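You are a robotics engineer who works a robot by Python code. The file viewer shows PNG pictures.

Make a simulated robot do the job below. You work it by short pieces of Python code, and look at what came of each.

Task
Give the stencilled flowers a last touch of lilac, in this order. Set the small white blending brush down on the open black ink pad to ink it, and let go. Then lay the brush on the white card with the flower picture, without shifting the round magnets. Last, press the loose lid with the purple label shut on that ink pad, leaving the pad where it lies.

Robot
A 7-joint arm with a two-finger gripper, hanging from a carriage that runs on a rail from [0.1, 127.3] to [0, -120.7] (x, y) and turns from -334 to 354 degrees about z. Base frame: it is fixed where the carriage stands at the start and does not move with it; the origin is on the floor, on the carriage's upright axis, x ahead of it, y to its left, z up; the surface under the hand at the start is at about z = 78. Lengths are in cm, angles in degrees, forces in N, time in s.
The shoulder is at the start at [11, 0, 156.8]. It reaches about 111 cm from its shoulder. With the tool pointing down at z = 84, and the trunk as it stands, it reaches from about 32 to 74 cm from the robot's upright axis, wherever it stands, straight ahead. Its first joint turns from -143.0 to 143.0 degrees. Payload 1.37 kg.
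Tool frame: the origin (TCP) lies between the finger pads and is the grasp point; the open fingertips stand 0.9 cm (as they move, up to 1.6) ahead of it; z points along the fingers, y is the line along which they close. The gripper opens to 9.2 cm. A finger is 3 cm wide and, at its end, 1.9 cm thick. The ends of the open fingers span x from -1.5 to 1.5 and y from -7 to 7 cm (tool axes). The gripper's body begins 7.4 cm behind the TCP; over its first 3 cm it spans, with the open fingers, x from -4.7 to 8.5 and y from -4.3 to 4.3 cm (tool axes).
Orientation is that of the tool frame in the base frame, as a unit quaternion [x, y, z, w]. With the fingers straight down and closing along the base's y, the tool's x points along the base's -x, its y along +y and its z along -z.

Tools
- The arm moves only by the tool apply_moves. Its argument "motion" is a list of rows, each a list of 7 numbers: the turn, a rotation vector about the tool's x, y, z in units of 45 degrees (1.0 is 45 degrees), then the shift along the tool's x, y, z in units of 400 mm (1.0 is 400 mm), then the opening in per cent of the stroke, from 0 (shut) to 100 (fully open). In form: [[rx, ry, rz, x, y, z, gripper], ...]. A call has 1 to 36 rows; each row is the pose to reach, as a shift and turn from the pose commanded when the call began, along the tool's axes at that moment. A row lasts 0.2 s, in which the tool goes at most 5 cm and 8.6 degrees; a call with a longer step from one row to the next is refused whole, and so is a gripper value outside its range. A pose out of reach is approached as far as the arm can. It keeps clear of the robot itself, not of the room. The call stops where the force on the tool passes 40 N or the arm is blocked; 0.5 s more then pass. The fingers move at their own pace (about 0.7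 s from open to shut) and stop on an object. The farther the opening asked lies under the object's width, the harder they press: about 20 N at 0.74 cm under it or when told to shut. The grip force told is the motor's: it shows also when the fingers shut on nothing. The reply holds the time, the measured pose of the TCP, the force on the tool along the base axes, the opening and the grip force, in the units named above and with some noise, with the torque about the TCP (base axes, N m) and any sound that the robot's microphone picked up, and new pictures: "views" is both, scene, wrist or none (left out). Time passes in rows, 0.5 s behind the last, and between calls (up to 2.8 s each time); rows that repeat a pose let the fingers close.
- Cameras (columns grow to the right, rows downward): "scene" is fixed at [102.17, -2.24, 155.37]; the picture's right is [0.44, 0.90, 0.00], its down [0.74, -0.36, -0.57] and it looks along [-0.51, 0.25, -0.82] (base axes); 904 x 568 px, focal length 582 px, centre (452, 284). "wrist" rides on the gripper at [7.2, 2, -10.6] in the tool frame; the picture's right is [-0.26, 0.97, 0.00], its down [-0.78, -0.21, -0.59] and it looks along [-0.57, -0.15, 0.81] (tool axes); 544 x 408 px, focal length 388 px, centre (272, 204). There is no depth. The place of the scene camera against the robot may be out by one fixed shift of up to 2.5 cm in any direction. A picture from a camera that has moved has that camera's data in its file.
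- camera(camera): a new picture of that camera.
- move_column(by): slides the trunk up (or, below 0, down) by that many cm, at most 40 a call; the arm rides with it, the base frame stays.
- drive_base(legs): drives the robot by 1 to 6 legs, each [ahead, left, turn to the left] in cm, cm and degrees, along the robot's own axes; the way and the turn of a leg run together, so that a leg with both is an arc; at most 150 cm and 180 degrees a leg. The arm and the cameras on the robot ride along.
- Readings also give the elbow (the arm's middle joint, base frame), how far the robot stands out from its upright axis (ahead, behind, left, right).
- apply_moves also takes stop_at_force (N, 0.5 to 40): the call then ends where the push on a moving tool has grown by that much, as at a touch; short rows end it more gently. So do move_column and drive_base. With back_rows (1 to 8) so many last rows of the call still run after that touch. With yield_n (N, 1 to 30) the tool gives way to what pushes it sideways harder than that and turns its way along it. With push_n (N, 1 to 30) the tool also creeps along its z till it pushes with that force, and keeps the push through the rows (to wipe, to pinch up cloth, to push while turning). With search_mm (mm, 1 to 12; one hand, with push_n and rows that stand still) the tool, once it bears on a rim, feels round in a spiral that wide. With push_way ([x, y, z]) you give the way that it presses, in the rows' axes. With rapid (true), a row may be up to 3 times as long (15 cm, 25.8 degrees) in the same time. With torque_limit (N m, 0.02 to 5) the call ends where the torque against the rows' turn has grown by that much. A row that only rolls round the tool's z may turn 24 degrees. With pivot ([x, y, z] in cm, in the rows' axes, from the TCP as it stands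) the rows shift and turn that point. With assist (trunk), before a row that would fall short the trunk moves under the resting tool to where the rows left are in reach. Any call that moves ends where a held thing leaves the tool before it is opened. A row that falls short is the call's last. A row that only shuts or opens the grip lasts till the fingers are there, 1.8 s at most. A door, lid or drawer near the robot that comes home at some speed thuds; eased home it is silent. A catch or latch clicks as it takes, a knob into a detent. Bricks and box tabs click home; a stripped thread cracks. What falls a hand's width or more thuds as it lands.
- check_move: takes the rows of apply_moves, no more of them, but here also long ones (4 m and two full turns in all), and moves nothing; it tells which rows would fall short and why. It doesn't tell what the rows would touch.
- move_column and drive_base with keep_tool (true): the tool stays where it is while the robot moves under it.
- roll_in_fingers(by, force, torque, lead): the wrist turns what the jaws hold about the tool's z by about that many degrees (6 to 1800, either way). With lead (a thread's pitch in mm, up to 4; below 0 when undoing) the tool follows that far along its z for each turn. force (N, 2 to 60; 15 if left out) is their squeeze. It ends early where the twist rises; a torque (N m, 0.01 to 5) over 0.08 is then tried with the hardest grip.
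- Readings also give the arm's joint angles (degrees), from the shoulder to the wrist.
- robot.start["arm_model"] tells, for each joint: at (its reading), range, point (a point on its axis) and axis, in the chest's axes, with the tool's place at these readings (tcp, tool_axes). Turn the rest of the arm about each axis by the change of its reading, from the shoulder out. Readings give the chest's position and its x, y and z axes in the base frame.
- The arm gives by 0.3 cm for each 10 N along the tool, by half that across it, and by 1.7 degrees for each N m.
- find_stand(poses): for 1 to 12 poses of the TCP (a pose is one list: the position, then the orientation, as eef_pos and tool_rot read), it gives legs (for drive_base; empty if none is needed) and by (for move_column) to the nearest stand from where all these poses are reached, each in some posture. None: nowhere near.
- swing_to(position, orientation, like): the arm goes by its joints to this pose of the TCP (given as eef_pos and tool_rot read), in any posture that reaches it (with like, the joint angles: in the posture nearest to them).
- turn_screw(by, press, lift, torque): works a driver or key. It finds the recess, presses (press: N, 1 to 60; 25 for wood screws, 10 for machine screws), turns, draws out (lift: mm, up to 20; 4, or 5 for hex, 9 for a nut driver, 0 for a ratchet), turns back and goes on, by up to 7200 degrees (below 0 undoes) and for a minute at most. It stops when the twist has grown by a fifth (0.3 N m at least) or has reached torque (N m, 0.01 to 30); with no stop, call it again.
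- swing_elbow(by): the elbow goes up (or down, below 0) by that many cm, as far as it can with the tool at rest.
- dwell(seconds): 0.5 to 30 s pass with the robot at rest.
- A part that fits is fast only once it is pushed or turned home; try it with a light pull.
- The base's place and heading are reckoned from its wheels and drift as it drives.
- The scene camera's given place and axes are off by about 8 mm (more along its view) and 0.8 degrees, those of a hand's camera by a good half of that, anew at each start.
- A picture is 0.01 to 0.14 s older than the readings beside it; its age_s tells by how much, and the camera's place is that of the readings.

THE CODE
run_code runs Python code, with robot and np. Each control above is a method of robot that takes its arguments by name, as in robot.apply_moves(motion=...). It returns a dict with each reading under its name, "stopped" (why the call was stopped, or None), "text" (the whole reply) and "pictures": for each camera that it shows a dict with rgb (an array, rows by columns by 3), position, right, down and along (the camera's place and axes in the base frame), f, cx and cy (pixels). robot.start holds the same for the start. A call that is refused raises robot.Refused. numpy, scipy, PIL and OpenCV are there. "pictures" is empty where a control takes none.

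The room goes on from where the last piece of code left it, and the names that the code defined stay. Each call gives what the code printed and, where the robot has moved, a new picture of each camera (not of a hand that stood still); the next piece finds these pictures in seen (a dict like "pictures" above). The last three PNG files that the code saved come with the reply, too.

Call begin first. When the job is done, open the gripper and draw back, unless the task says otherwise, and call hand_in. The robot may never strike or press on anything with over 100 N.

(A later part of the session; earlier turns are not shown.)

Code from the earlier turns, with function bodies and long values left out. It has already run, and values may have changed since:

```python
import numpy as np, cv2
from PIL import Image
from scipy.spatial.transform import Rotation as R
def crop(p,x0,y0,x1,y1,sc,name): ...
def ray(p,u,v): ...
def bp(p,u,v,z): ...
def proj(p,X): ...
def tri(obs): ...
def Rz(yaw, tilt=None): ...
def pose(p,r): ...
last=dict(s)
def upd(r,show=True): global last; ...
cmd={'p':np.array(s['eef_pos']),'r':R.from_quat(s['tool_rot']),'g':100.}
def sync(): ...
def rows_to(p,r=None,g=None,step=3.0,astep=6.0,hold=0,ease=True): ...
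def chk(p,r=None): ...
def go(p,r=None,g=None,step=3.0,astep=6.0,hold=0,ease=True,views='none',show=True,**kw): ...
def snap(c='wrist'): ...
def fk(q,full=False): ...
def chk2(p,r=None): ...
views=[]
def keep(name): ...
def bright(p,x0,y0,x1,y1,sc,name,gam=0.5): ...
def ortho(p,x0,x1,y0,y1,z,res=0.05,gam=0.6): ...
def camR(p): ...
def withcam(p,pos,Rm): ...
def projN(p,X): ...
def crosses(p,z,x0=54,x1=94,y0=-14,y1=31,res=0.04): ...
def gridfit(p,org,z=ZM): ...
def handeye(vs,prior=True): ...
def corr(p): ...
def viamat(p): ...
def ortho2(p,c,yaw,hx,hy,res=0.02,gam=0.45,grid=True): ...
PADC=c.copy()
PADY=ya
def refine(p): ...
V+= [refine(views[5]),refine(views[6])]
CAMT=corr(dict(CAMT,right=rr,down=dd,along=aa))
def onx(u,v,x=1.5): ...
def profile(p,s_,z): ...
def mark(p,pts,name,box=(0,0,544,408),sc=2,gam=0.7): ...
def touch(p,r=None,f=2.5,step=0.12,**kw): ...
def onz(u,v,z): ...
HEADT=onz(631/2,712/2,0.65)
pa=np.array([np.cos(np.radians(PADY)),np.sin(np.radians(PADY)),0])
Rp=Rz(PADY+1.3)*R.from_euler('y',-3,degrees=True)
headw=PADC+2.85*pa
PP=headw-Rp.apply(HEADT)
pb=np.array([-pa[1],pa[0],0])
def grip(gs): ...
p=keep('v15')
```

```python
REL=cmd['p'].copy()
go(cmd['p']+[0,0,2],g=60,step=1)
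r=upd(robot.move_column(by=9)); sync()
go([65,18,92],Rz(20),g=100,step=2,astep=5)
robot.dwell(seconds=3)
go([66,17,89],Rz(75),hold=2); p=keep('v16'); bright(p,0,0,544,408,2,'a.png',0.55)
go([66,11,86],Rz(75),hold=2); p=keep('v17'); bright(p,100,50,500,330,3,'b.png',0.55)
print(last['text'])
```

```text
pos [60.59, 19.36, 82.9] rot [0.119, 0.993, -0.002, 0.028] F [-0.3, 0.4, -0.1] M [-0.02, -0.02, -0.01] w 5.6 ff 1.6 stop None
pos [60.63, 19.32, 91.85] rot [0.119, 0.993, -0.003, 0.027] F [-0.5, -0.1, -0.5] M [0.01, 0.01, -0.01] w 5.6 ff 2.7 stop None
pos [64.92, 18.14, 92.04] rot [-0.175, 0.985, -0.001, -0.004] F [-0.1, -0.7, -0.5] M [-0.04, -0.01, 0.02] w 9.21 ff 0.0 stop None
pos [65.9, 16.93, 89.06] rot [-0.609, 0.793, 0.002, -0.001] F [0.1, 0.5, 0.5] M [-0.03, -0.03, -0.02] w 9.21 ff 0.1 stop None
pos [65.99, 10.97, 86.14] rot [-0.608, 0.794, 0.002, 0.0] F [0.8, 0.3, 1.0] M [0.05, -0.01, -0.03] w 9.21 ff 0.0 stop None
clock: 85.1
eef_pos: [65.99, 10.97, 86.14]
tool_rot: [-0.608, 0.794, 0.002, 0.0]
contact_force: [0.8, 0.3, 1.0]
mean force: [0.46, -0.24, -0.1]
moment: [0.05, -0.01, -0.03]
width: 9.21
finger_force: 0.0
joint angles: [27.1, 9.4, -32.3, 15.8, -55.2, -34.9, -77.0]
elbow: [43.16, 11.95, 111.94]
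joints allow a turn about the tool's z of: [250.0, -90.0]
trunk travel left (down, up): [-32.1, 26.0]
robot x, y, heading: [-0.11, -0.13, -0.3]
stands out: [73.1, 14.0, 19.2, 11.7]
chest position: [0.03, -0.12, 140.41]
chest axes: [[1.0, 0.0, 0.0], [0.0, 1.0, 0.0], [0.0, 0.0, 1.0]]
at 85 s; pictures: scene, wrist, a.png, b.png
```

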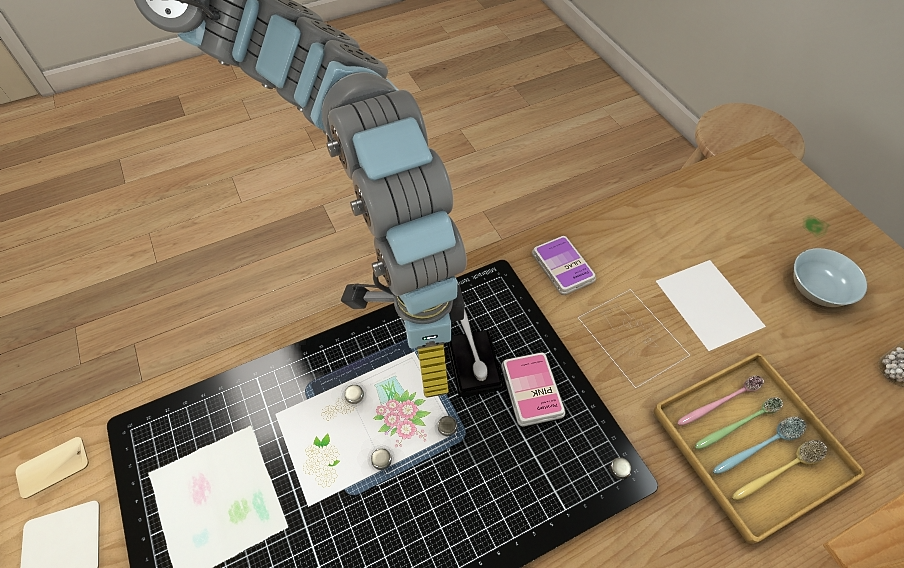

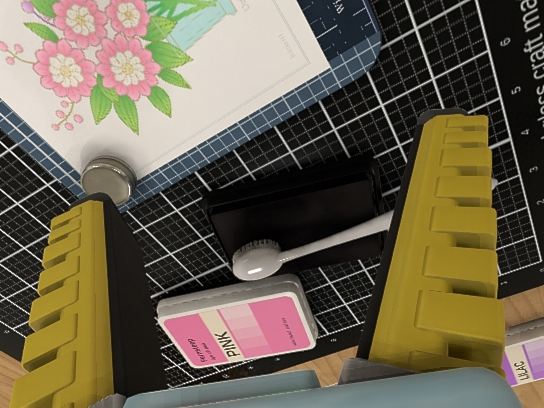

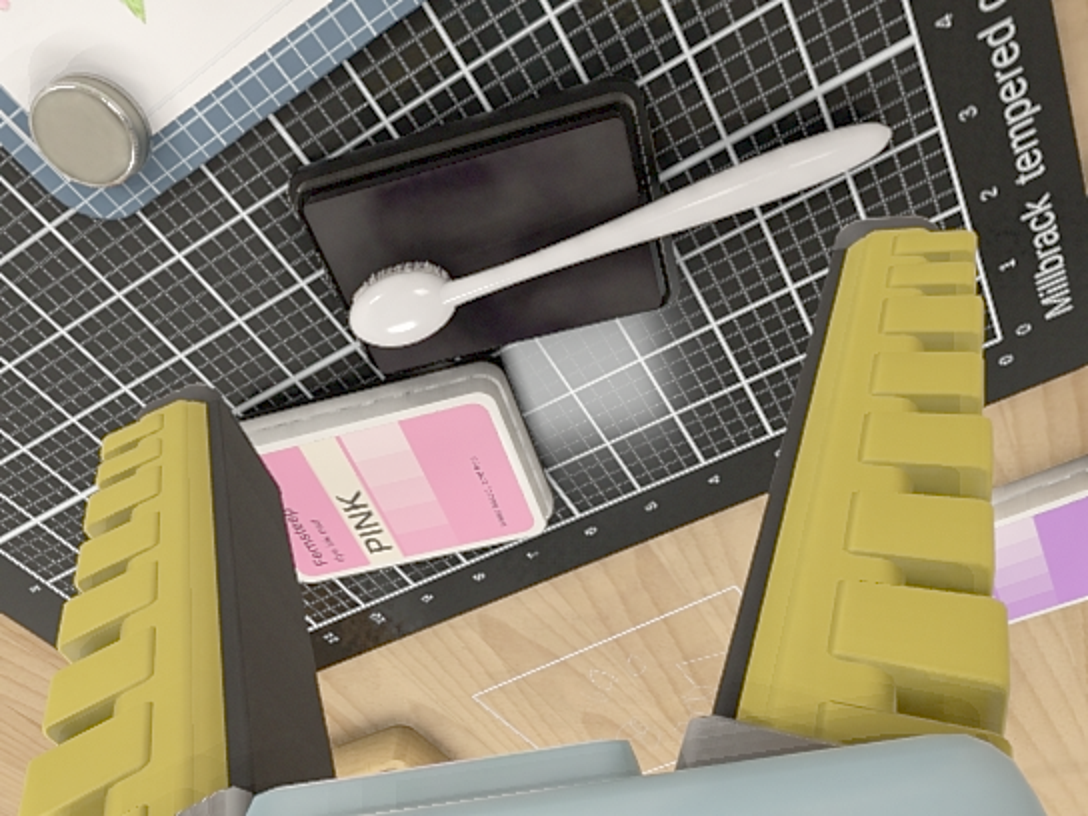

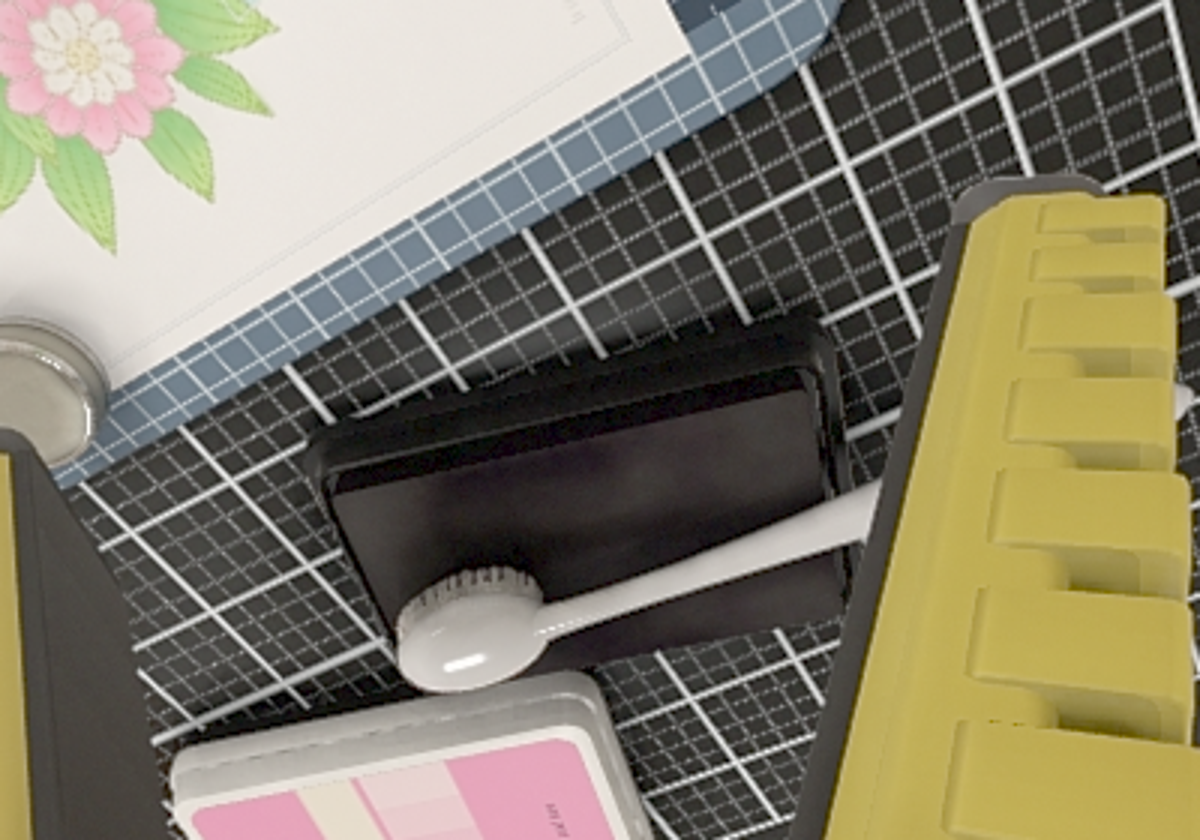

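```python
byname={p['name']:p for p in views}
A15,A16,A17=[refine(byname[k]) for k in('v15','v16','v17')]
tl,e=tri([(A15,459/2,178/2),(A16,892/2,135/2)]);print('tail',tl,e)
hd,e=tri([(A15,643/2,724/2),(A16,402/2,311/2),(A17,100+472/3,50+640/3)]);print('head',hd,e)
print(REL, np.degrees(np.arctan2(*(hd-tl)[[1,0]])))
go([69,3,90],Rz(90),step=2)
go([69.5,-5,92],Rz(90),hold=2); p=keep('v18'); A18=refine(p)
Image.fromarray(np.hstack([ortho2(q,[69,0,78.8],0,10,13,0.04,0.9) for q in (A18,V[0])])).save('a.png')
```

```text
v15 17 14 rms 0.09 m [ 0.16 -0.05] org [55.64 28.71 78.6 ] rot [ 0.03 -0.04  0.13]
v16 38 38 rms 0.07 m [0.09 0.07] org [55.59 28.72 78.53] rot [-0.06  0.08  0.12]
v17 32 32 rms 0.11 m [-0.08  0.06] org [55.49 28.73 78.45] rot [-0.1   0.    0.09]
tail [56.95 20.22 79.31] [array([0.2, 0.1]), array([ 0.1, -0.1])]
head [69.99 17.17 81.31] [array([0.7, 0.2]), array([-0.2, -0.9]), array([0.2, 0.3])]
[60.57 19.37 80.89] -13.163098182997414
pos [69.0, 2.92, 90.04] rot [-0.707, 0.707, 0.002, 0.0] F [-0.1, -0.2, 0.2] M [-0.03, 0.05, -0.02] w 9.21 ff 0.1 stop None
pos [69.26, -4.86, 92.23] rot [-0.707, 0.707, 0.002, 0.001] F [-0.1, -0.4, -0.1] M [-0.02, 0.01, 0.01] w 9.21 ff 0.1 stop None
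v18 69 65 rms 0.07 m [0.15 0.07] org [55.66 28.78 78.52] rot [ 0.02 -0.03  0.16]
at 88 s; pictures: scene, wrist, a.png
```

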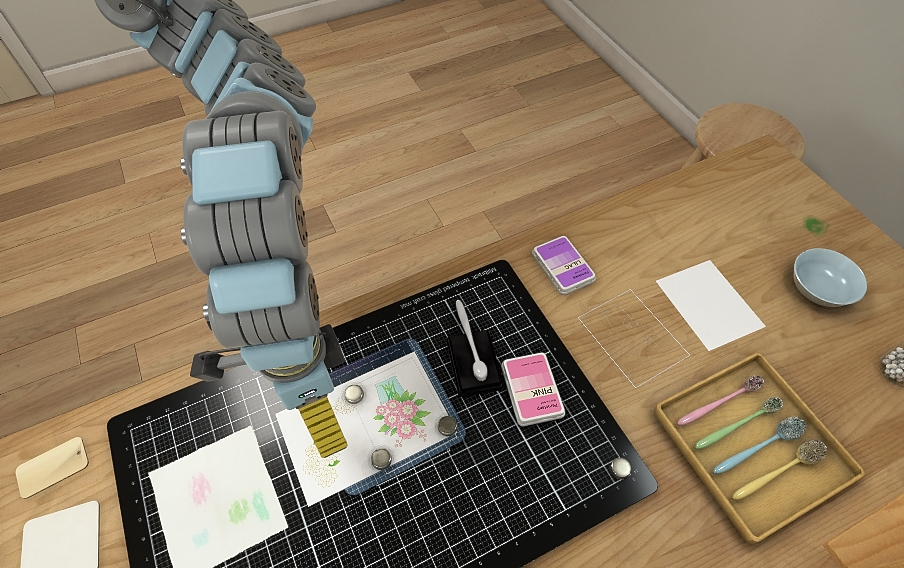

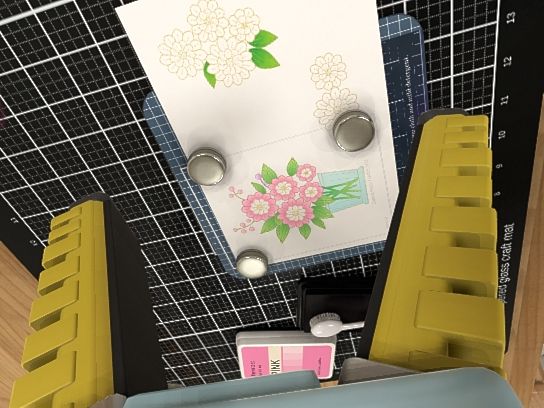

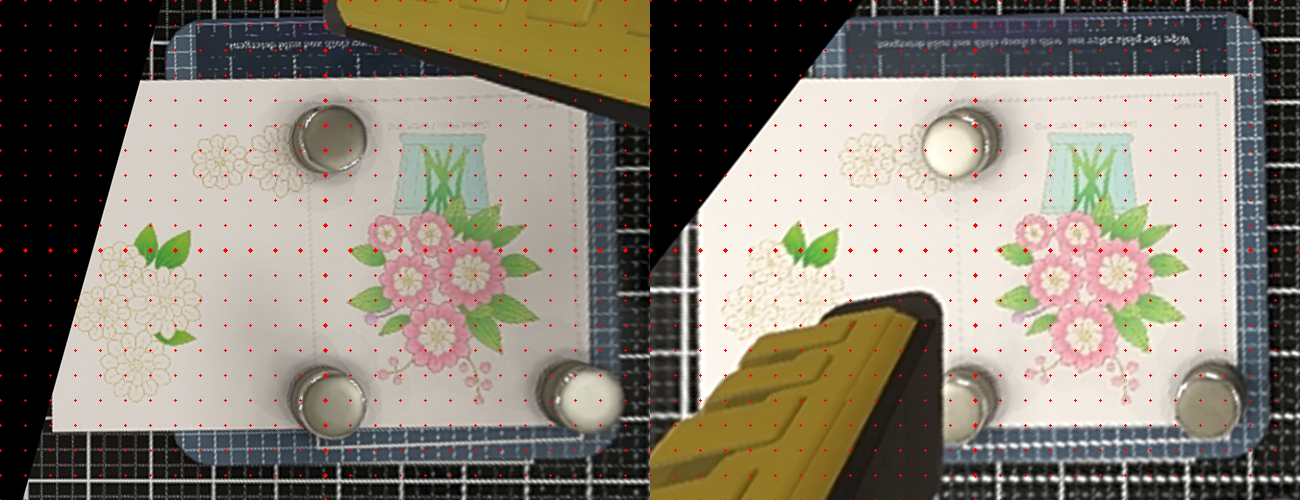

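```python
dv=(hd-tl)/np.linalg.norm(hd-tl); BY2=np.degrees(np.arctan2(dv[1],dv[0]))
Rg=Rz(BY2)*R.from_euler('y',-4.5,degrees=True)
hc=tl+3.7*dv
GP=hc-Rg.apply([0,0,1.0]);print(GP,hc)
go([66,12,90],Rz(30),step=2.5,astep=6)
go(GP+[0,0,7],Rg,g=30,step=2)
go(GP+[0,0,2.5],Rg,step=1.5,hold=1)
touch(GP,Rg,f=3,step=0.25)
go(GP,Rg,hold=1)
p=keep('v19'); bright(p,0,0,544,408,2,'a.png',0.6)
```

```text
[60.43 19.4  80.85] [60.51 19.38 79.85]
pos [65.94, 12.11, 90.06] rot [-0.257, 0.966, 0.001, -0.002] F [0.3, 0.4, -0.6] M [-0.03, 0.02, 0.02] w 9.21 ff 0.1 stop None
pos [60.37, 19.5, 87.92] rot [0.116, 0.993, -0.005, 0.037] F [0.4, -0.1, 0.7] M [0.01, -0.01, 0.01] w 2.92 ff 3.6 stop None
pos [60.32, 19.44, 83.49] rot [0.115, 0.993, -0.005, 0.037] F [0.3, -0.6, -1.6] M [-0.01, 0.02, 0.0] w 2.92 ff 3.0 stop None
pos [60.32, 19.46, 80.85] rot [0.115, 0.993, -0.005, 0.037] F [-0.5, 0.3, -0.9] M [0.03, 0.01, -0.01] w 2.92 ff 3.2 stop None
pos [60.31, 19.48, 80.87] rot [0.115, 0.993, -0.005, 0.037] F [-0.3, -0.6, 0.5] M [0.02, 0.01, 0.0] w 2.92 ff 2.5 stop None
at 98 s; pictures: scene, wrist, a.png
```

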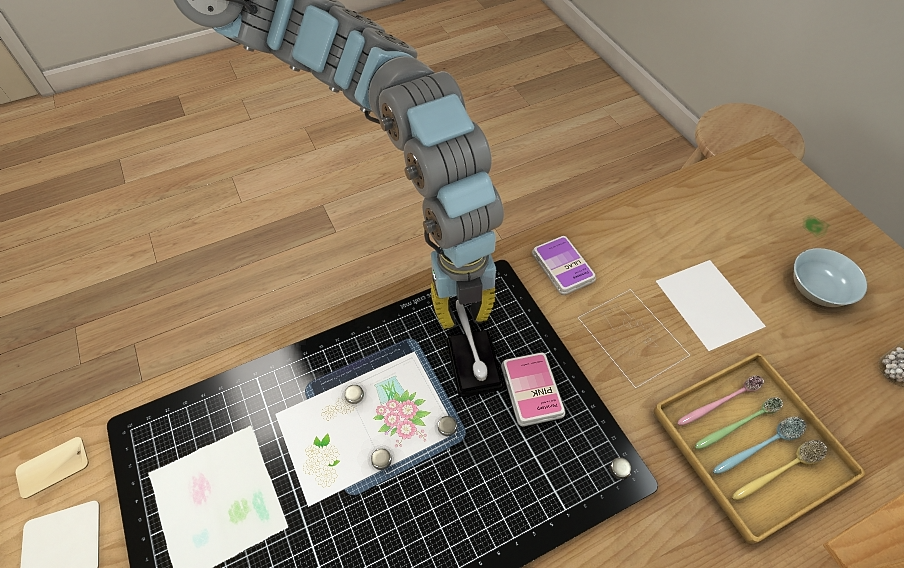

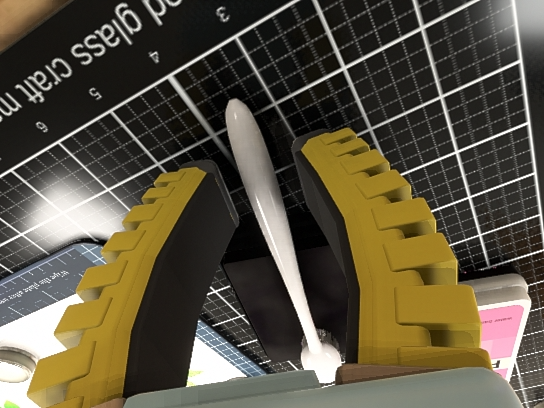

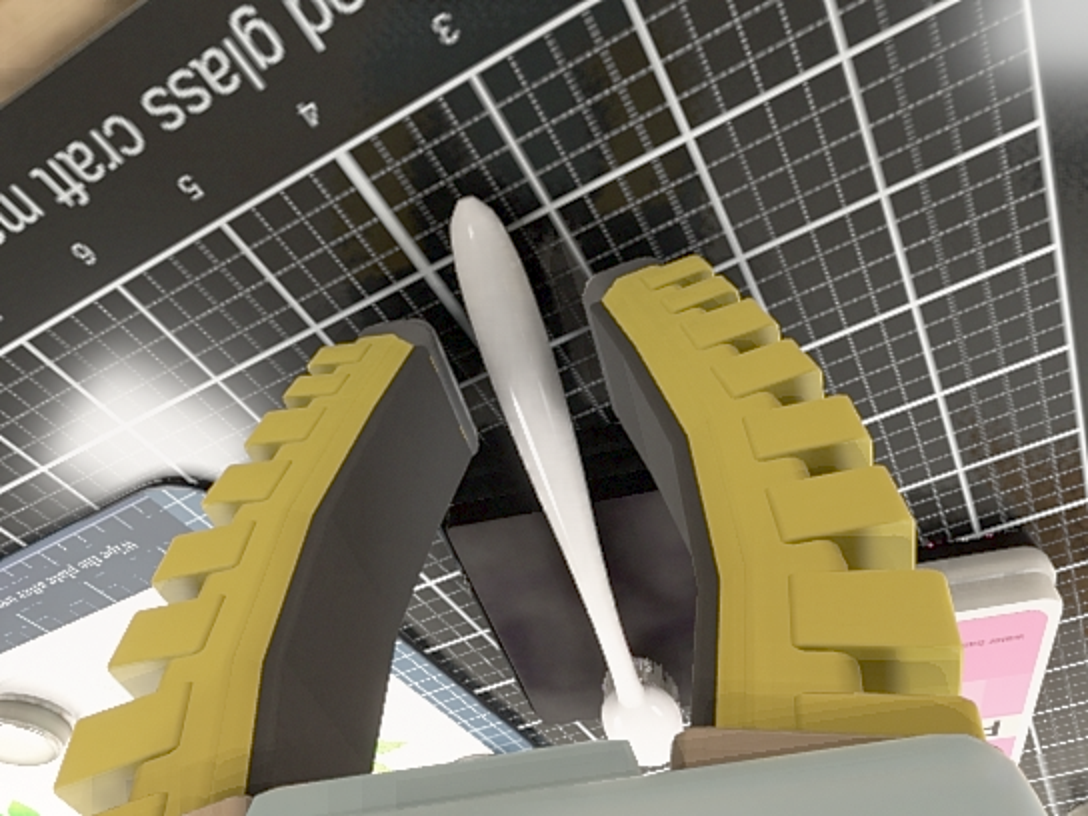

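```python
go(cmd['p']+[0.15,-0.05,0.03],hold=1)
grip([24,18,13,9,5,5,5])
p=keep('v20'); bright(p,0,0,544,408,2,'a.png',0.6)
go(cmd['p']+[0,0,4],step=0.8,hold=1)
p=keep('v21'); bright(p,0,0,544,408,2,'b.png',0.6)
```

```text
pos [60.4, 19.32, 81.04] rot [0.115, 0.993, -0.005, 0.037] F [-0.3, 0.5, -0.8] M [0.01, 0.01, -0.02] w 2.92 ff 3.0 stop None
pos [60.54, 19.35, 81.04] rot [0.115, 0.993, -0.005, 0.037] F [0.1, -0.5, 1.2] M [0.0, -0.03, 0.02] w 0.8 ff 11.1 stop None
pos [60.4, 19.29, 85.03] rot [0.115, 0.993, -0.004, 0.037] F [-0.1, -0.3, 0.9] M [-0.01, 0.0, 0.01] w 0.7 ff 4.5 stop None
at 103 s; pictures: scene, wrist, a.png, b.png
```

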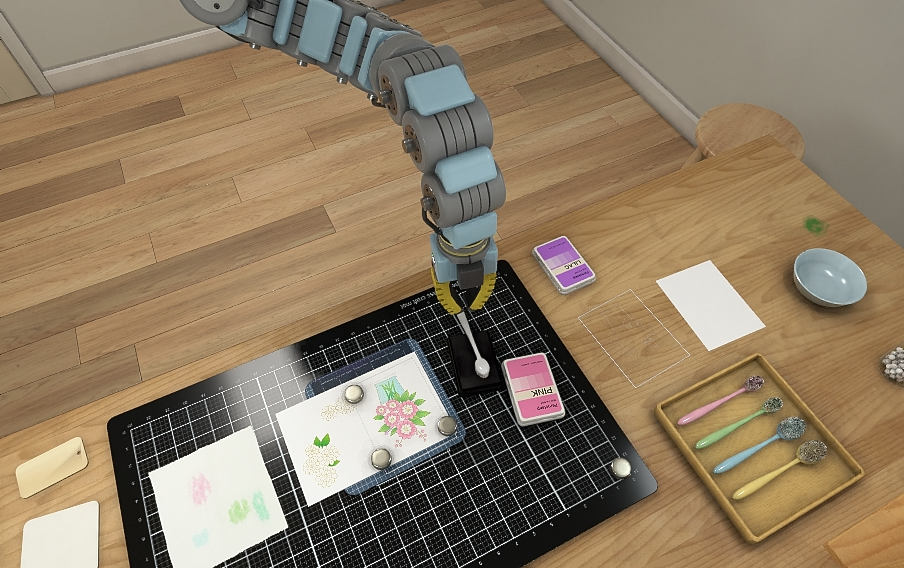

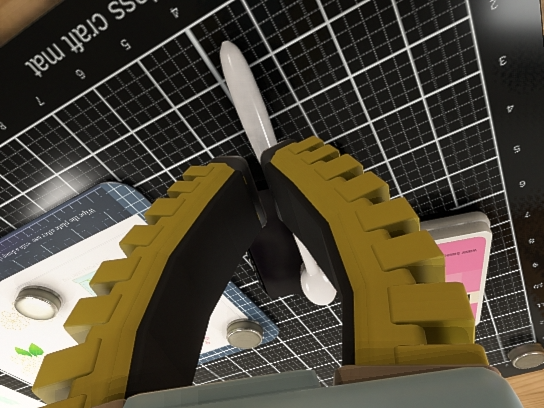

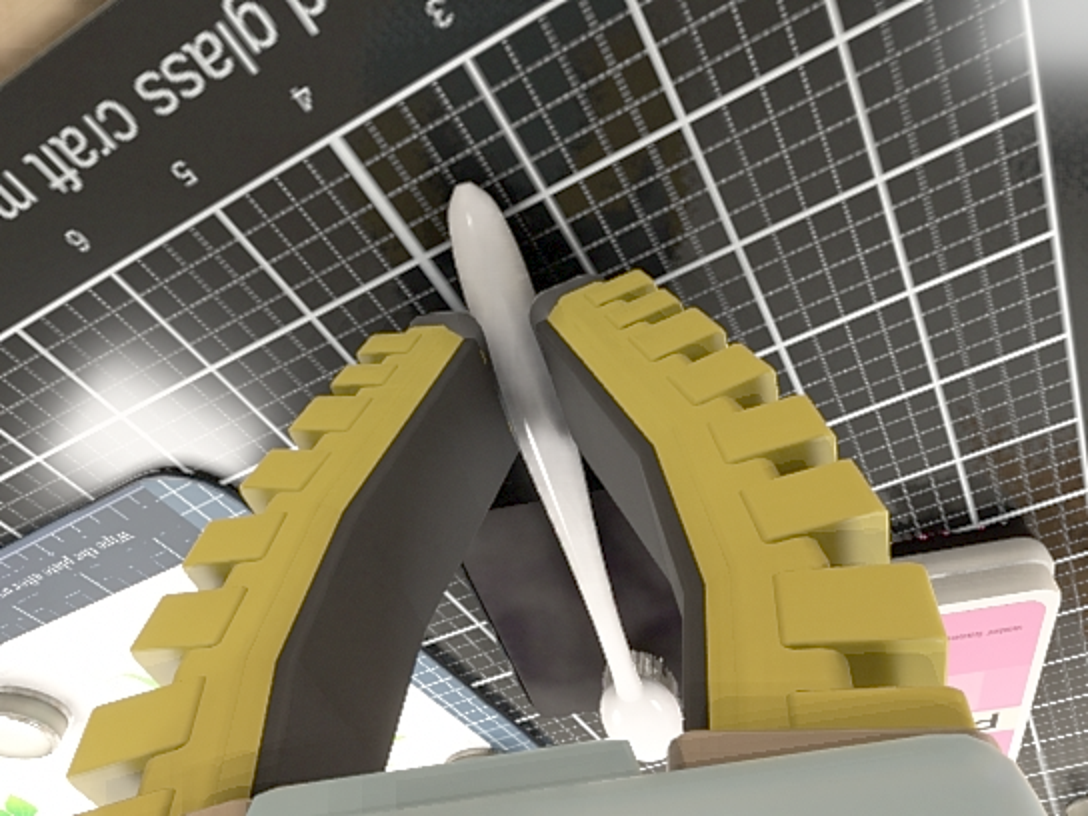

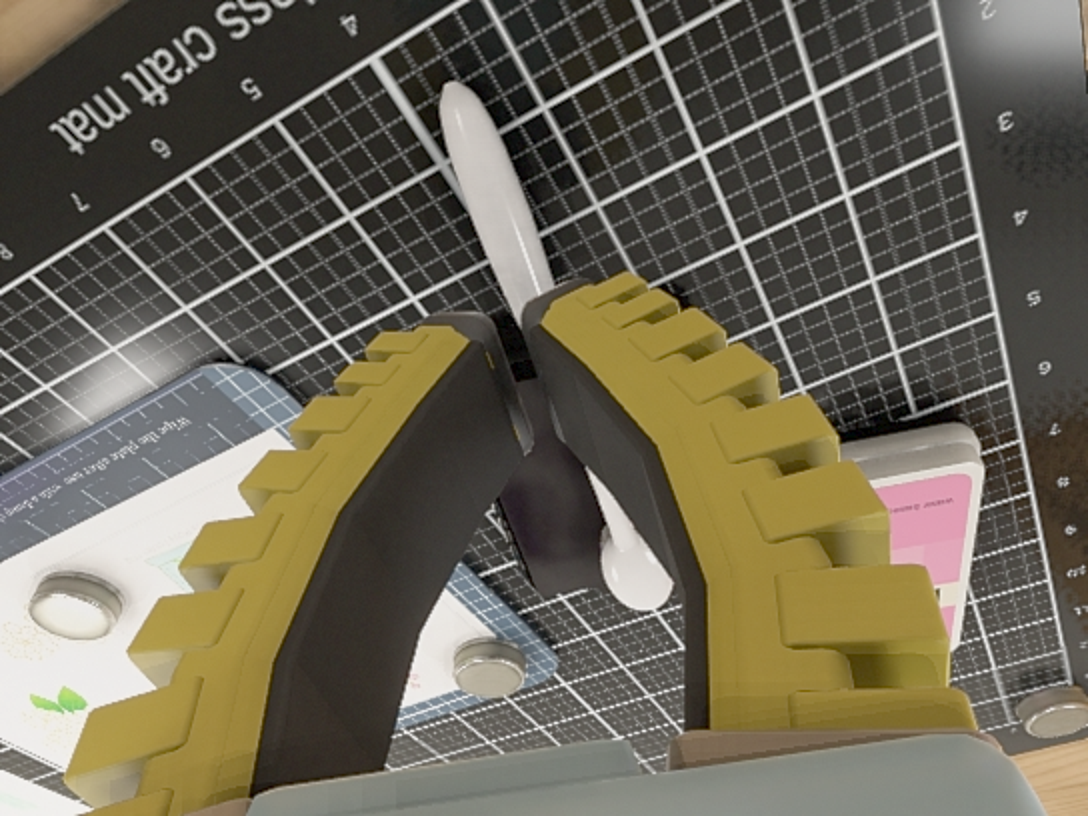

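```python
print(last['text'])
go([64,18,89],Rz(0),g=100,step=2,hold=2); p=keep('v22'); A22=refine(p)
go([65,17,88],Rz(75),hold=2); p=keep('v23'); A23=refine(p); bright(p,0,0,544,408,2,'a.png',0.55)
go([64,19,88],Rz(-15))
go([65,19,88],Rz(-105),hold=2); p=keep('v24'); A24=refine(p); bright(p,0,0,544,408,2,'b.png',0.55)
bright(A22,0,0,544,408,2,'c.png',0.55)
```

```text
clock: 103.5
eef_pos: [60.4, 19.29, 85.03]
tool_rot: [0.115, 0.993, -0.004, 0.037]
contact_force: [-0.1, -0.3, 0.9]
moment: [-0.01, 0.0, 0.01]
width: 0.7
finger_force: 4.5
joint angles: [4.9, 6.9, -29.8, 21.1, -58.9, -34.5, 13.3]
elbow: [36.16, 19.59, 109.57]
joints allow a turn about the tool's z of: [150.0, -190.0]
trunk travel left (down, up): [-32.1, 26.0]
robot x, y, heading: [-0.11, -0.13, -0.3]
stands out: [64.8, 14.0, 27.3, 10.0]
chest position: [-0.03, 0.01, 140.28]
chest axes: [[1.0, 0.0, 0.0], [0.0, 1.0, 0.0], [0.0, 0.0, 1.0]]
pos [63.93, 18.1, 89.23] rot [0.0, 1.0, 0.002, -0.002] F [-0.4, 0.6, -0.5] M [0.0, -0.01, -0.04] w 9.18 ff 0.1 stop None
v22 65 63 rms 0.08 m [ 0.12 -0.05] org [55.66 28.68 78.45] rot [0.03 0.05 0.01]
pos [64.81, 17.05, 88.08] rot [-0.61, 0.793, 0.0, -0.001] F [0.5, -0.5, -0.8] M [-0.02, 0.02, 0.01] w 9.18 ff 0.1 stop None
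v23 34 34 rms 0.07 m [0.1  0.13] org [55.59 28.79 78.51] rot [-0.06  0.13  0.11]
pos [63.9, 19.08, 88.1] rot [0.132, 0.991, 0.0, -0.003] F [0.4, 0.7, 0.2] M [0.0, 0.04, 0.01] w 9.18 ff 0.0 stop None
pos [64.96, 19.07, 88.11] rot [0.794, 0.608, -0.001, -0.001] F [-0.5, 0.2, 0.5] M [-0.03, 0.03, 0.01] w 9.18 ff 0.0 stop None
v24 41 38 rms 0.07 m [0.01 0.02] org [55.59 28.79 78.5 ] rot [0.09 0.13 0.05]
at 117 s; pictures: scene, wrist, a.png, b.png, c.png
```

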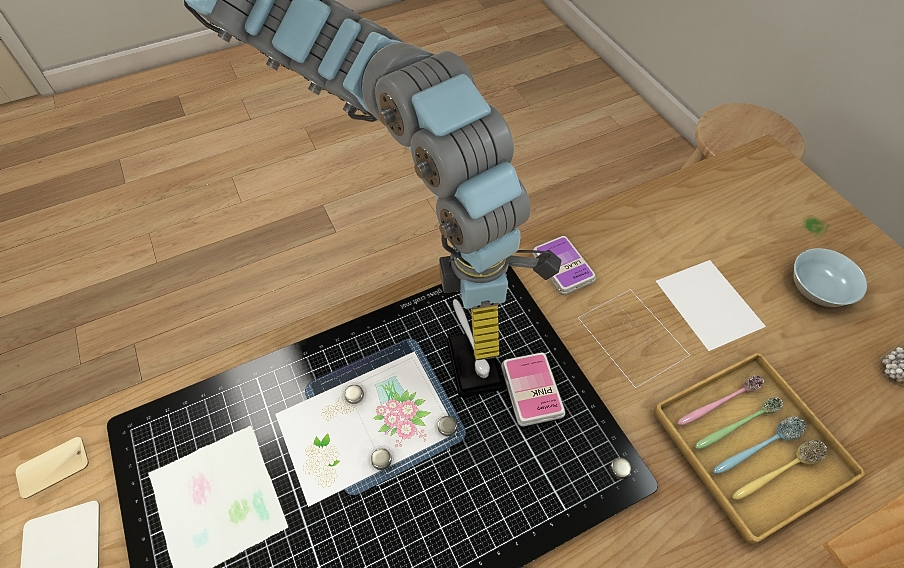

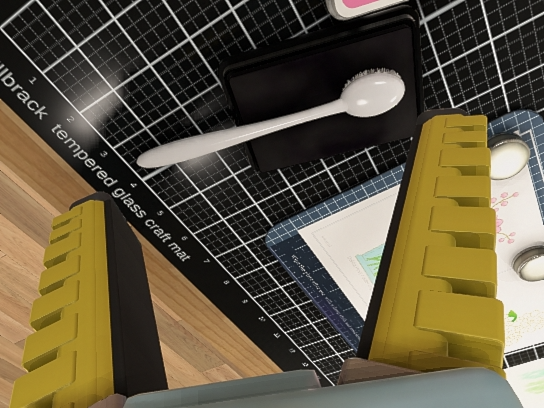

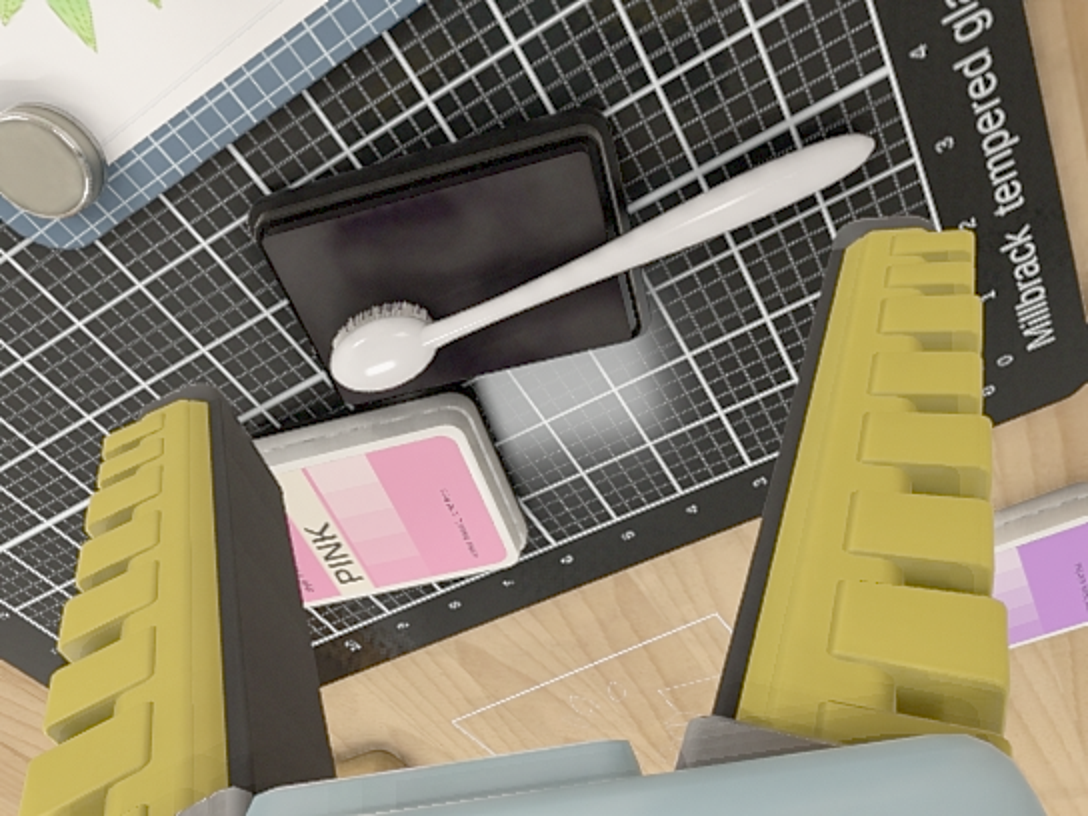

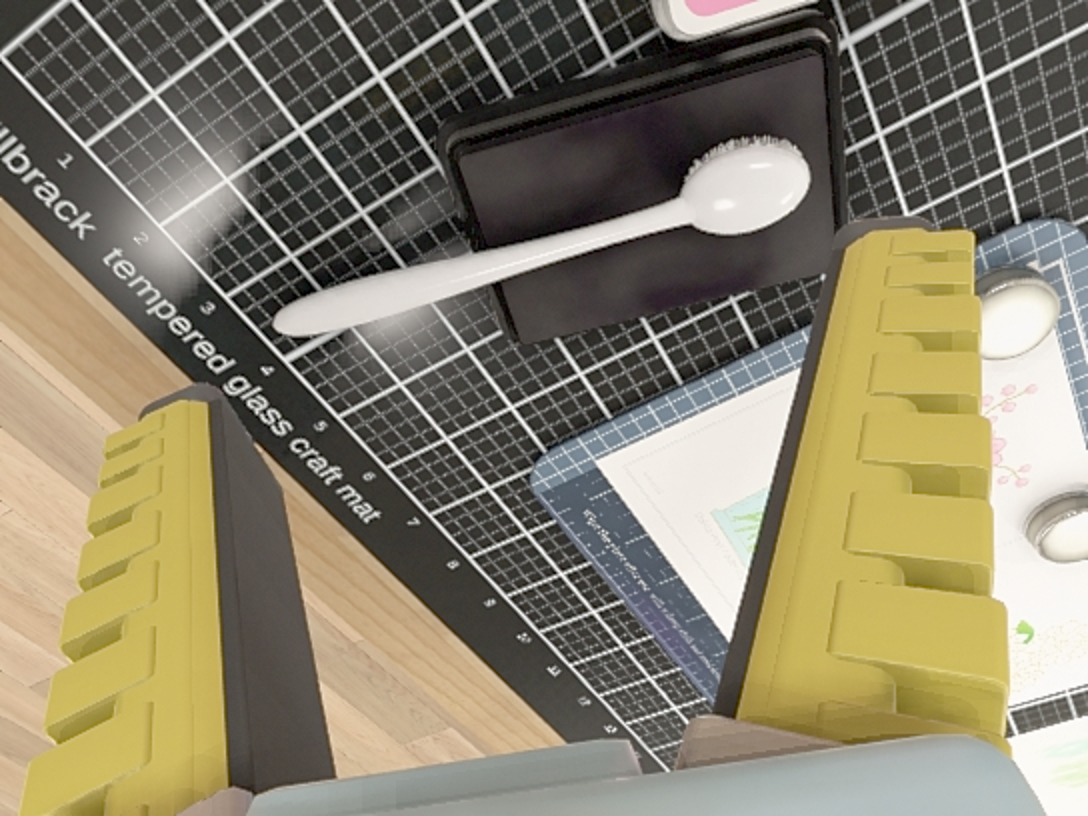

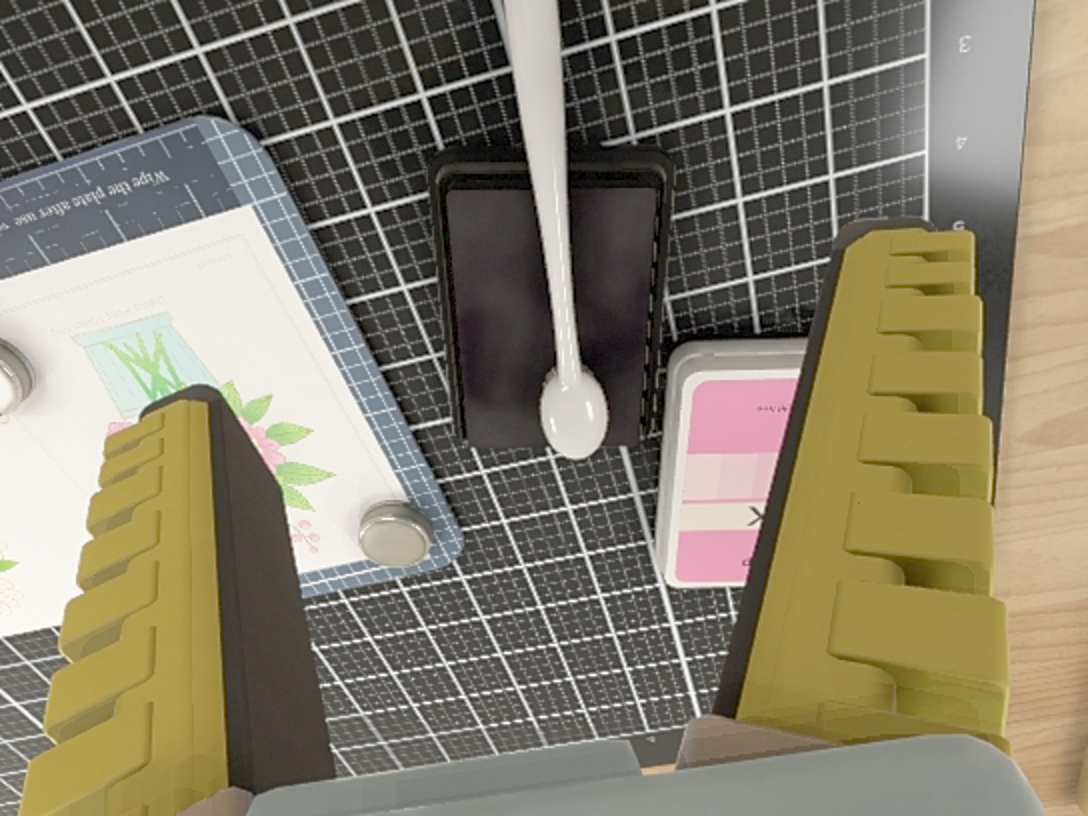

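```python
tl,e=tri([(A23,875/2,144/2),(A24,272/2,325/2)]);print('tail',tl,e)
hd,e=tri([(A22,574/2,412/2),(A23,383/2,353/2),(A24,746/2,189/2)]);print('head',hd,e)
dv=(hd-tl)/np.linalg.norm(hd-tl); BY2=np.degrees(np.arctan2(dv[1],dv[0]));print(BY2,np.degrees(np.arcsin(dv[2])))
Rg=Rz(BY2)*R.from_euler('y',-4.5,degrees=True)
hc=tl+3.7*dv
GP=hc-Rg.apply([0,0,0.75]);print(GP,hc)
go(GP+[0,0,6.5],Rg,g=30,step=2)
go(GP+[0,0,2.5],Rg,step=1.5,hold=1)
touch(GP,Rg,f=3,step=0.25)
go(GP,Rg,hold=1)
p=keep('v25'); bright(p,0,0,544,408,2,'a.png',0.6)
```

```text
tail [56.54 19.87 79.09] [array([0.3, 0.1]), array([ 0.3, -0. ])]
head [69.75 17.66 81.21] [array([0.1, 0.9]), array([ 0.1, -0.6]), array([-0.9, -0.4])]
-9.500044319289533 8.973642910247001
[60.08 19.28 80.42] [60.14 19.27 79.67]
pos [59.97, 19.22, 87.05] rot [0.085, 0.996, 0.0, 0.037] F [0.1, -0.1, -0.3] M [-0.01, -0.01, -0.02] w 2.89 ff 3.0 stop None
pos [59.97, 19.16, 82.95] rot [0.085, 0.996, 0.0, 0.037] F [0.3, -0.1, -0.4] M [0.0, 0.0, 0.01] w 2.89 ff 3.2 stop None
pos [60.02, 19.32, 80.58] rot [0.085, 0.996, 0.0, 0.037] F [0.1, 0.0, 0.7] M [-0.01, 0.01, 0.01] w 2.89 ff 2.7 stop None
pos [60.03, 19.31, 80.6] rot [0.085, 0.996, 0.0, 0.037] F [0.8, 0.0, -0.5] M [-0.02, -0.05, 0.05] w 2.89 ff 2.5 stop None
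at 125 s; pictures: scene, wrist, a.png
```

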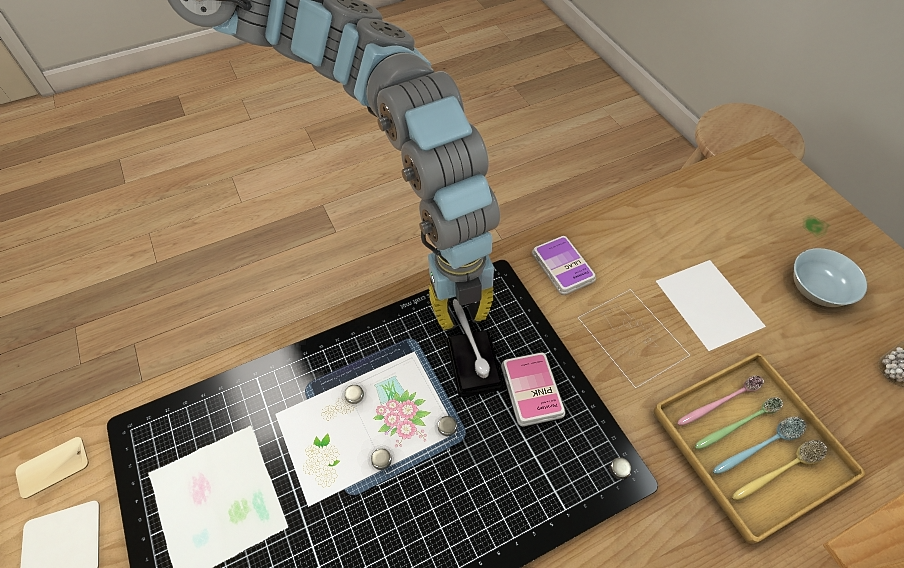

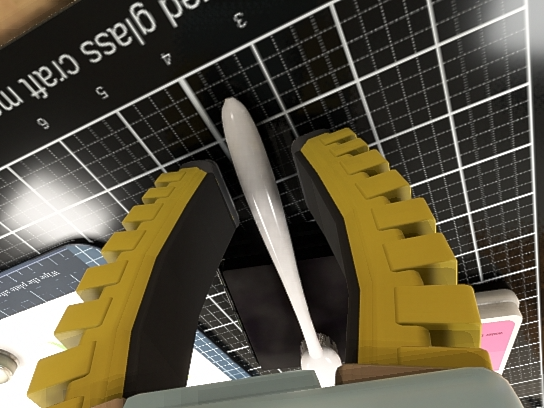

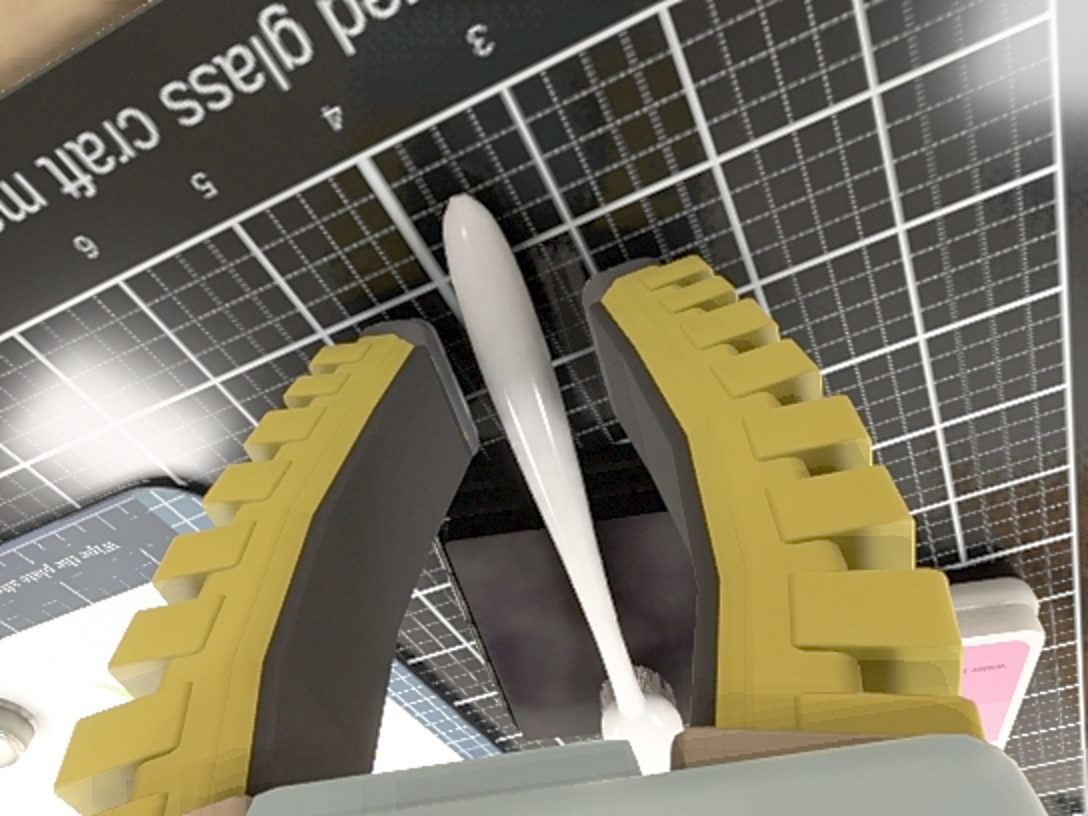

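```python
A25=refine(views[-1])
def truepose(p):
    # tool pose from the mat grid
    A=viamat(p);Rc=camR(A);Rt=Rc@camR(CAMT).T
    return A['position']-Rt@CAMT['position'],R.from_matrix(Rt)
for k in ('v15','v25'):
    q={p['name']:p for p in views}[k];print(k,truepose(q)[0],q['eef'])
go(cmd['p']+[0.0,-0.05,-0.15],hold=2)
grip([24,18,13,9,4,4,4])
p=keep('v26'); bright(p,0,0,544,408,2,'a.png',0.6)
go(cmd['p']+[0,0,1.5],step=0.4,hold=3)
p=keep('v27'); bright(p,0,0,544,408,2,'b.png',0.6)
```

```text
v25 17 13 rms 0.1 m [0.02 0.01] org [55.6  28.74 78.49] rot [-0.01 -0.04  0.08]
v15 [60.46 19.31 80.84] [60.52 19.25 81.  ]
v25 [59.94 19.25 80.5 ] [60.03 19.31 80.6 ]
pos [60.0, 19.23, 80.35] rot [0.085, 0.996, 0.0, 0.037] F [0.2, -0.1, -1.0] M [-0.01, 0.0, -0.02] w 2.89 ff 3.0 stop None
pos [60.01, 19.24, 80.35] rot [0.085, 0.996, -0.001, 0.037] F [-0.4, 0.4, 0.0] M [0.02, -0.02, -0.02] w 0.84 ff 13.6 stop None
pos [60.03, 19.37, 81.89] rot [0.085, 0.996, -0.001, 0.038] F [0.3, 0.5, -1.1] M [-0.02, 0.01, 0.04] w 0.84 ff 14.1 stop None
at 131 s; pictures: scene, wrist, a.png, b.png
```

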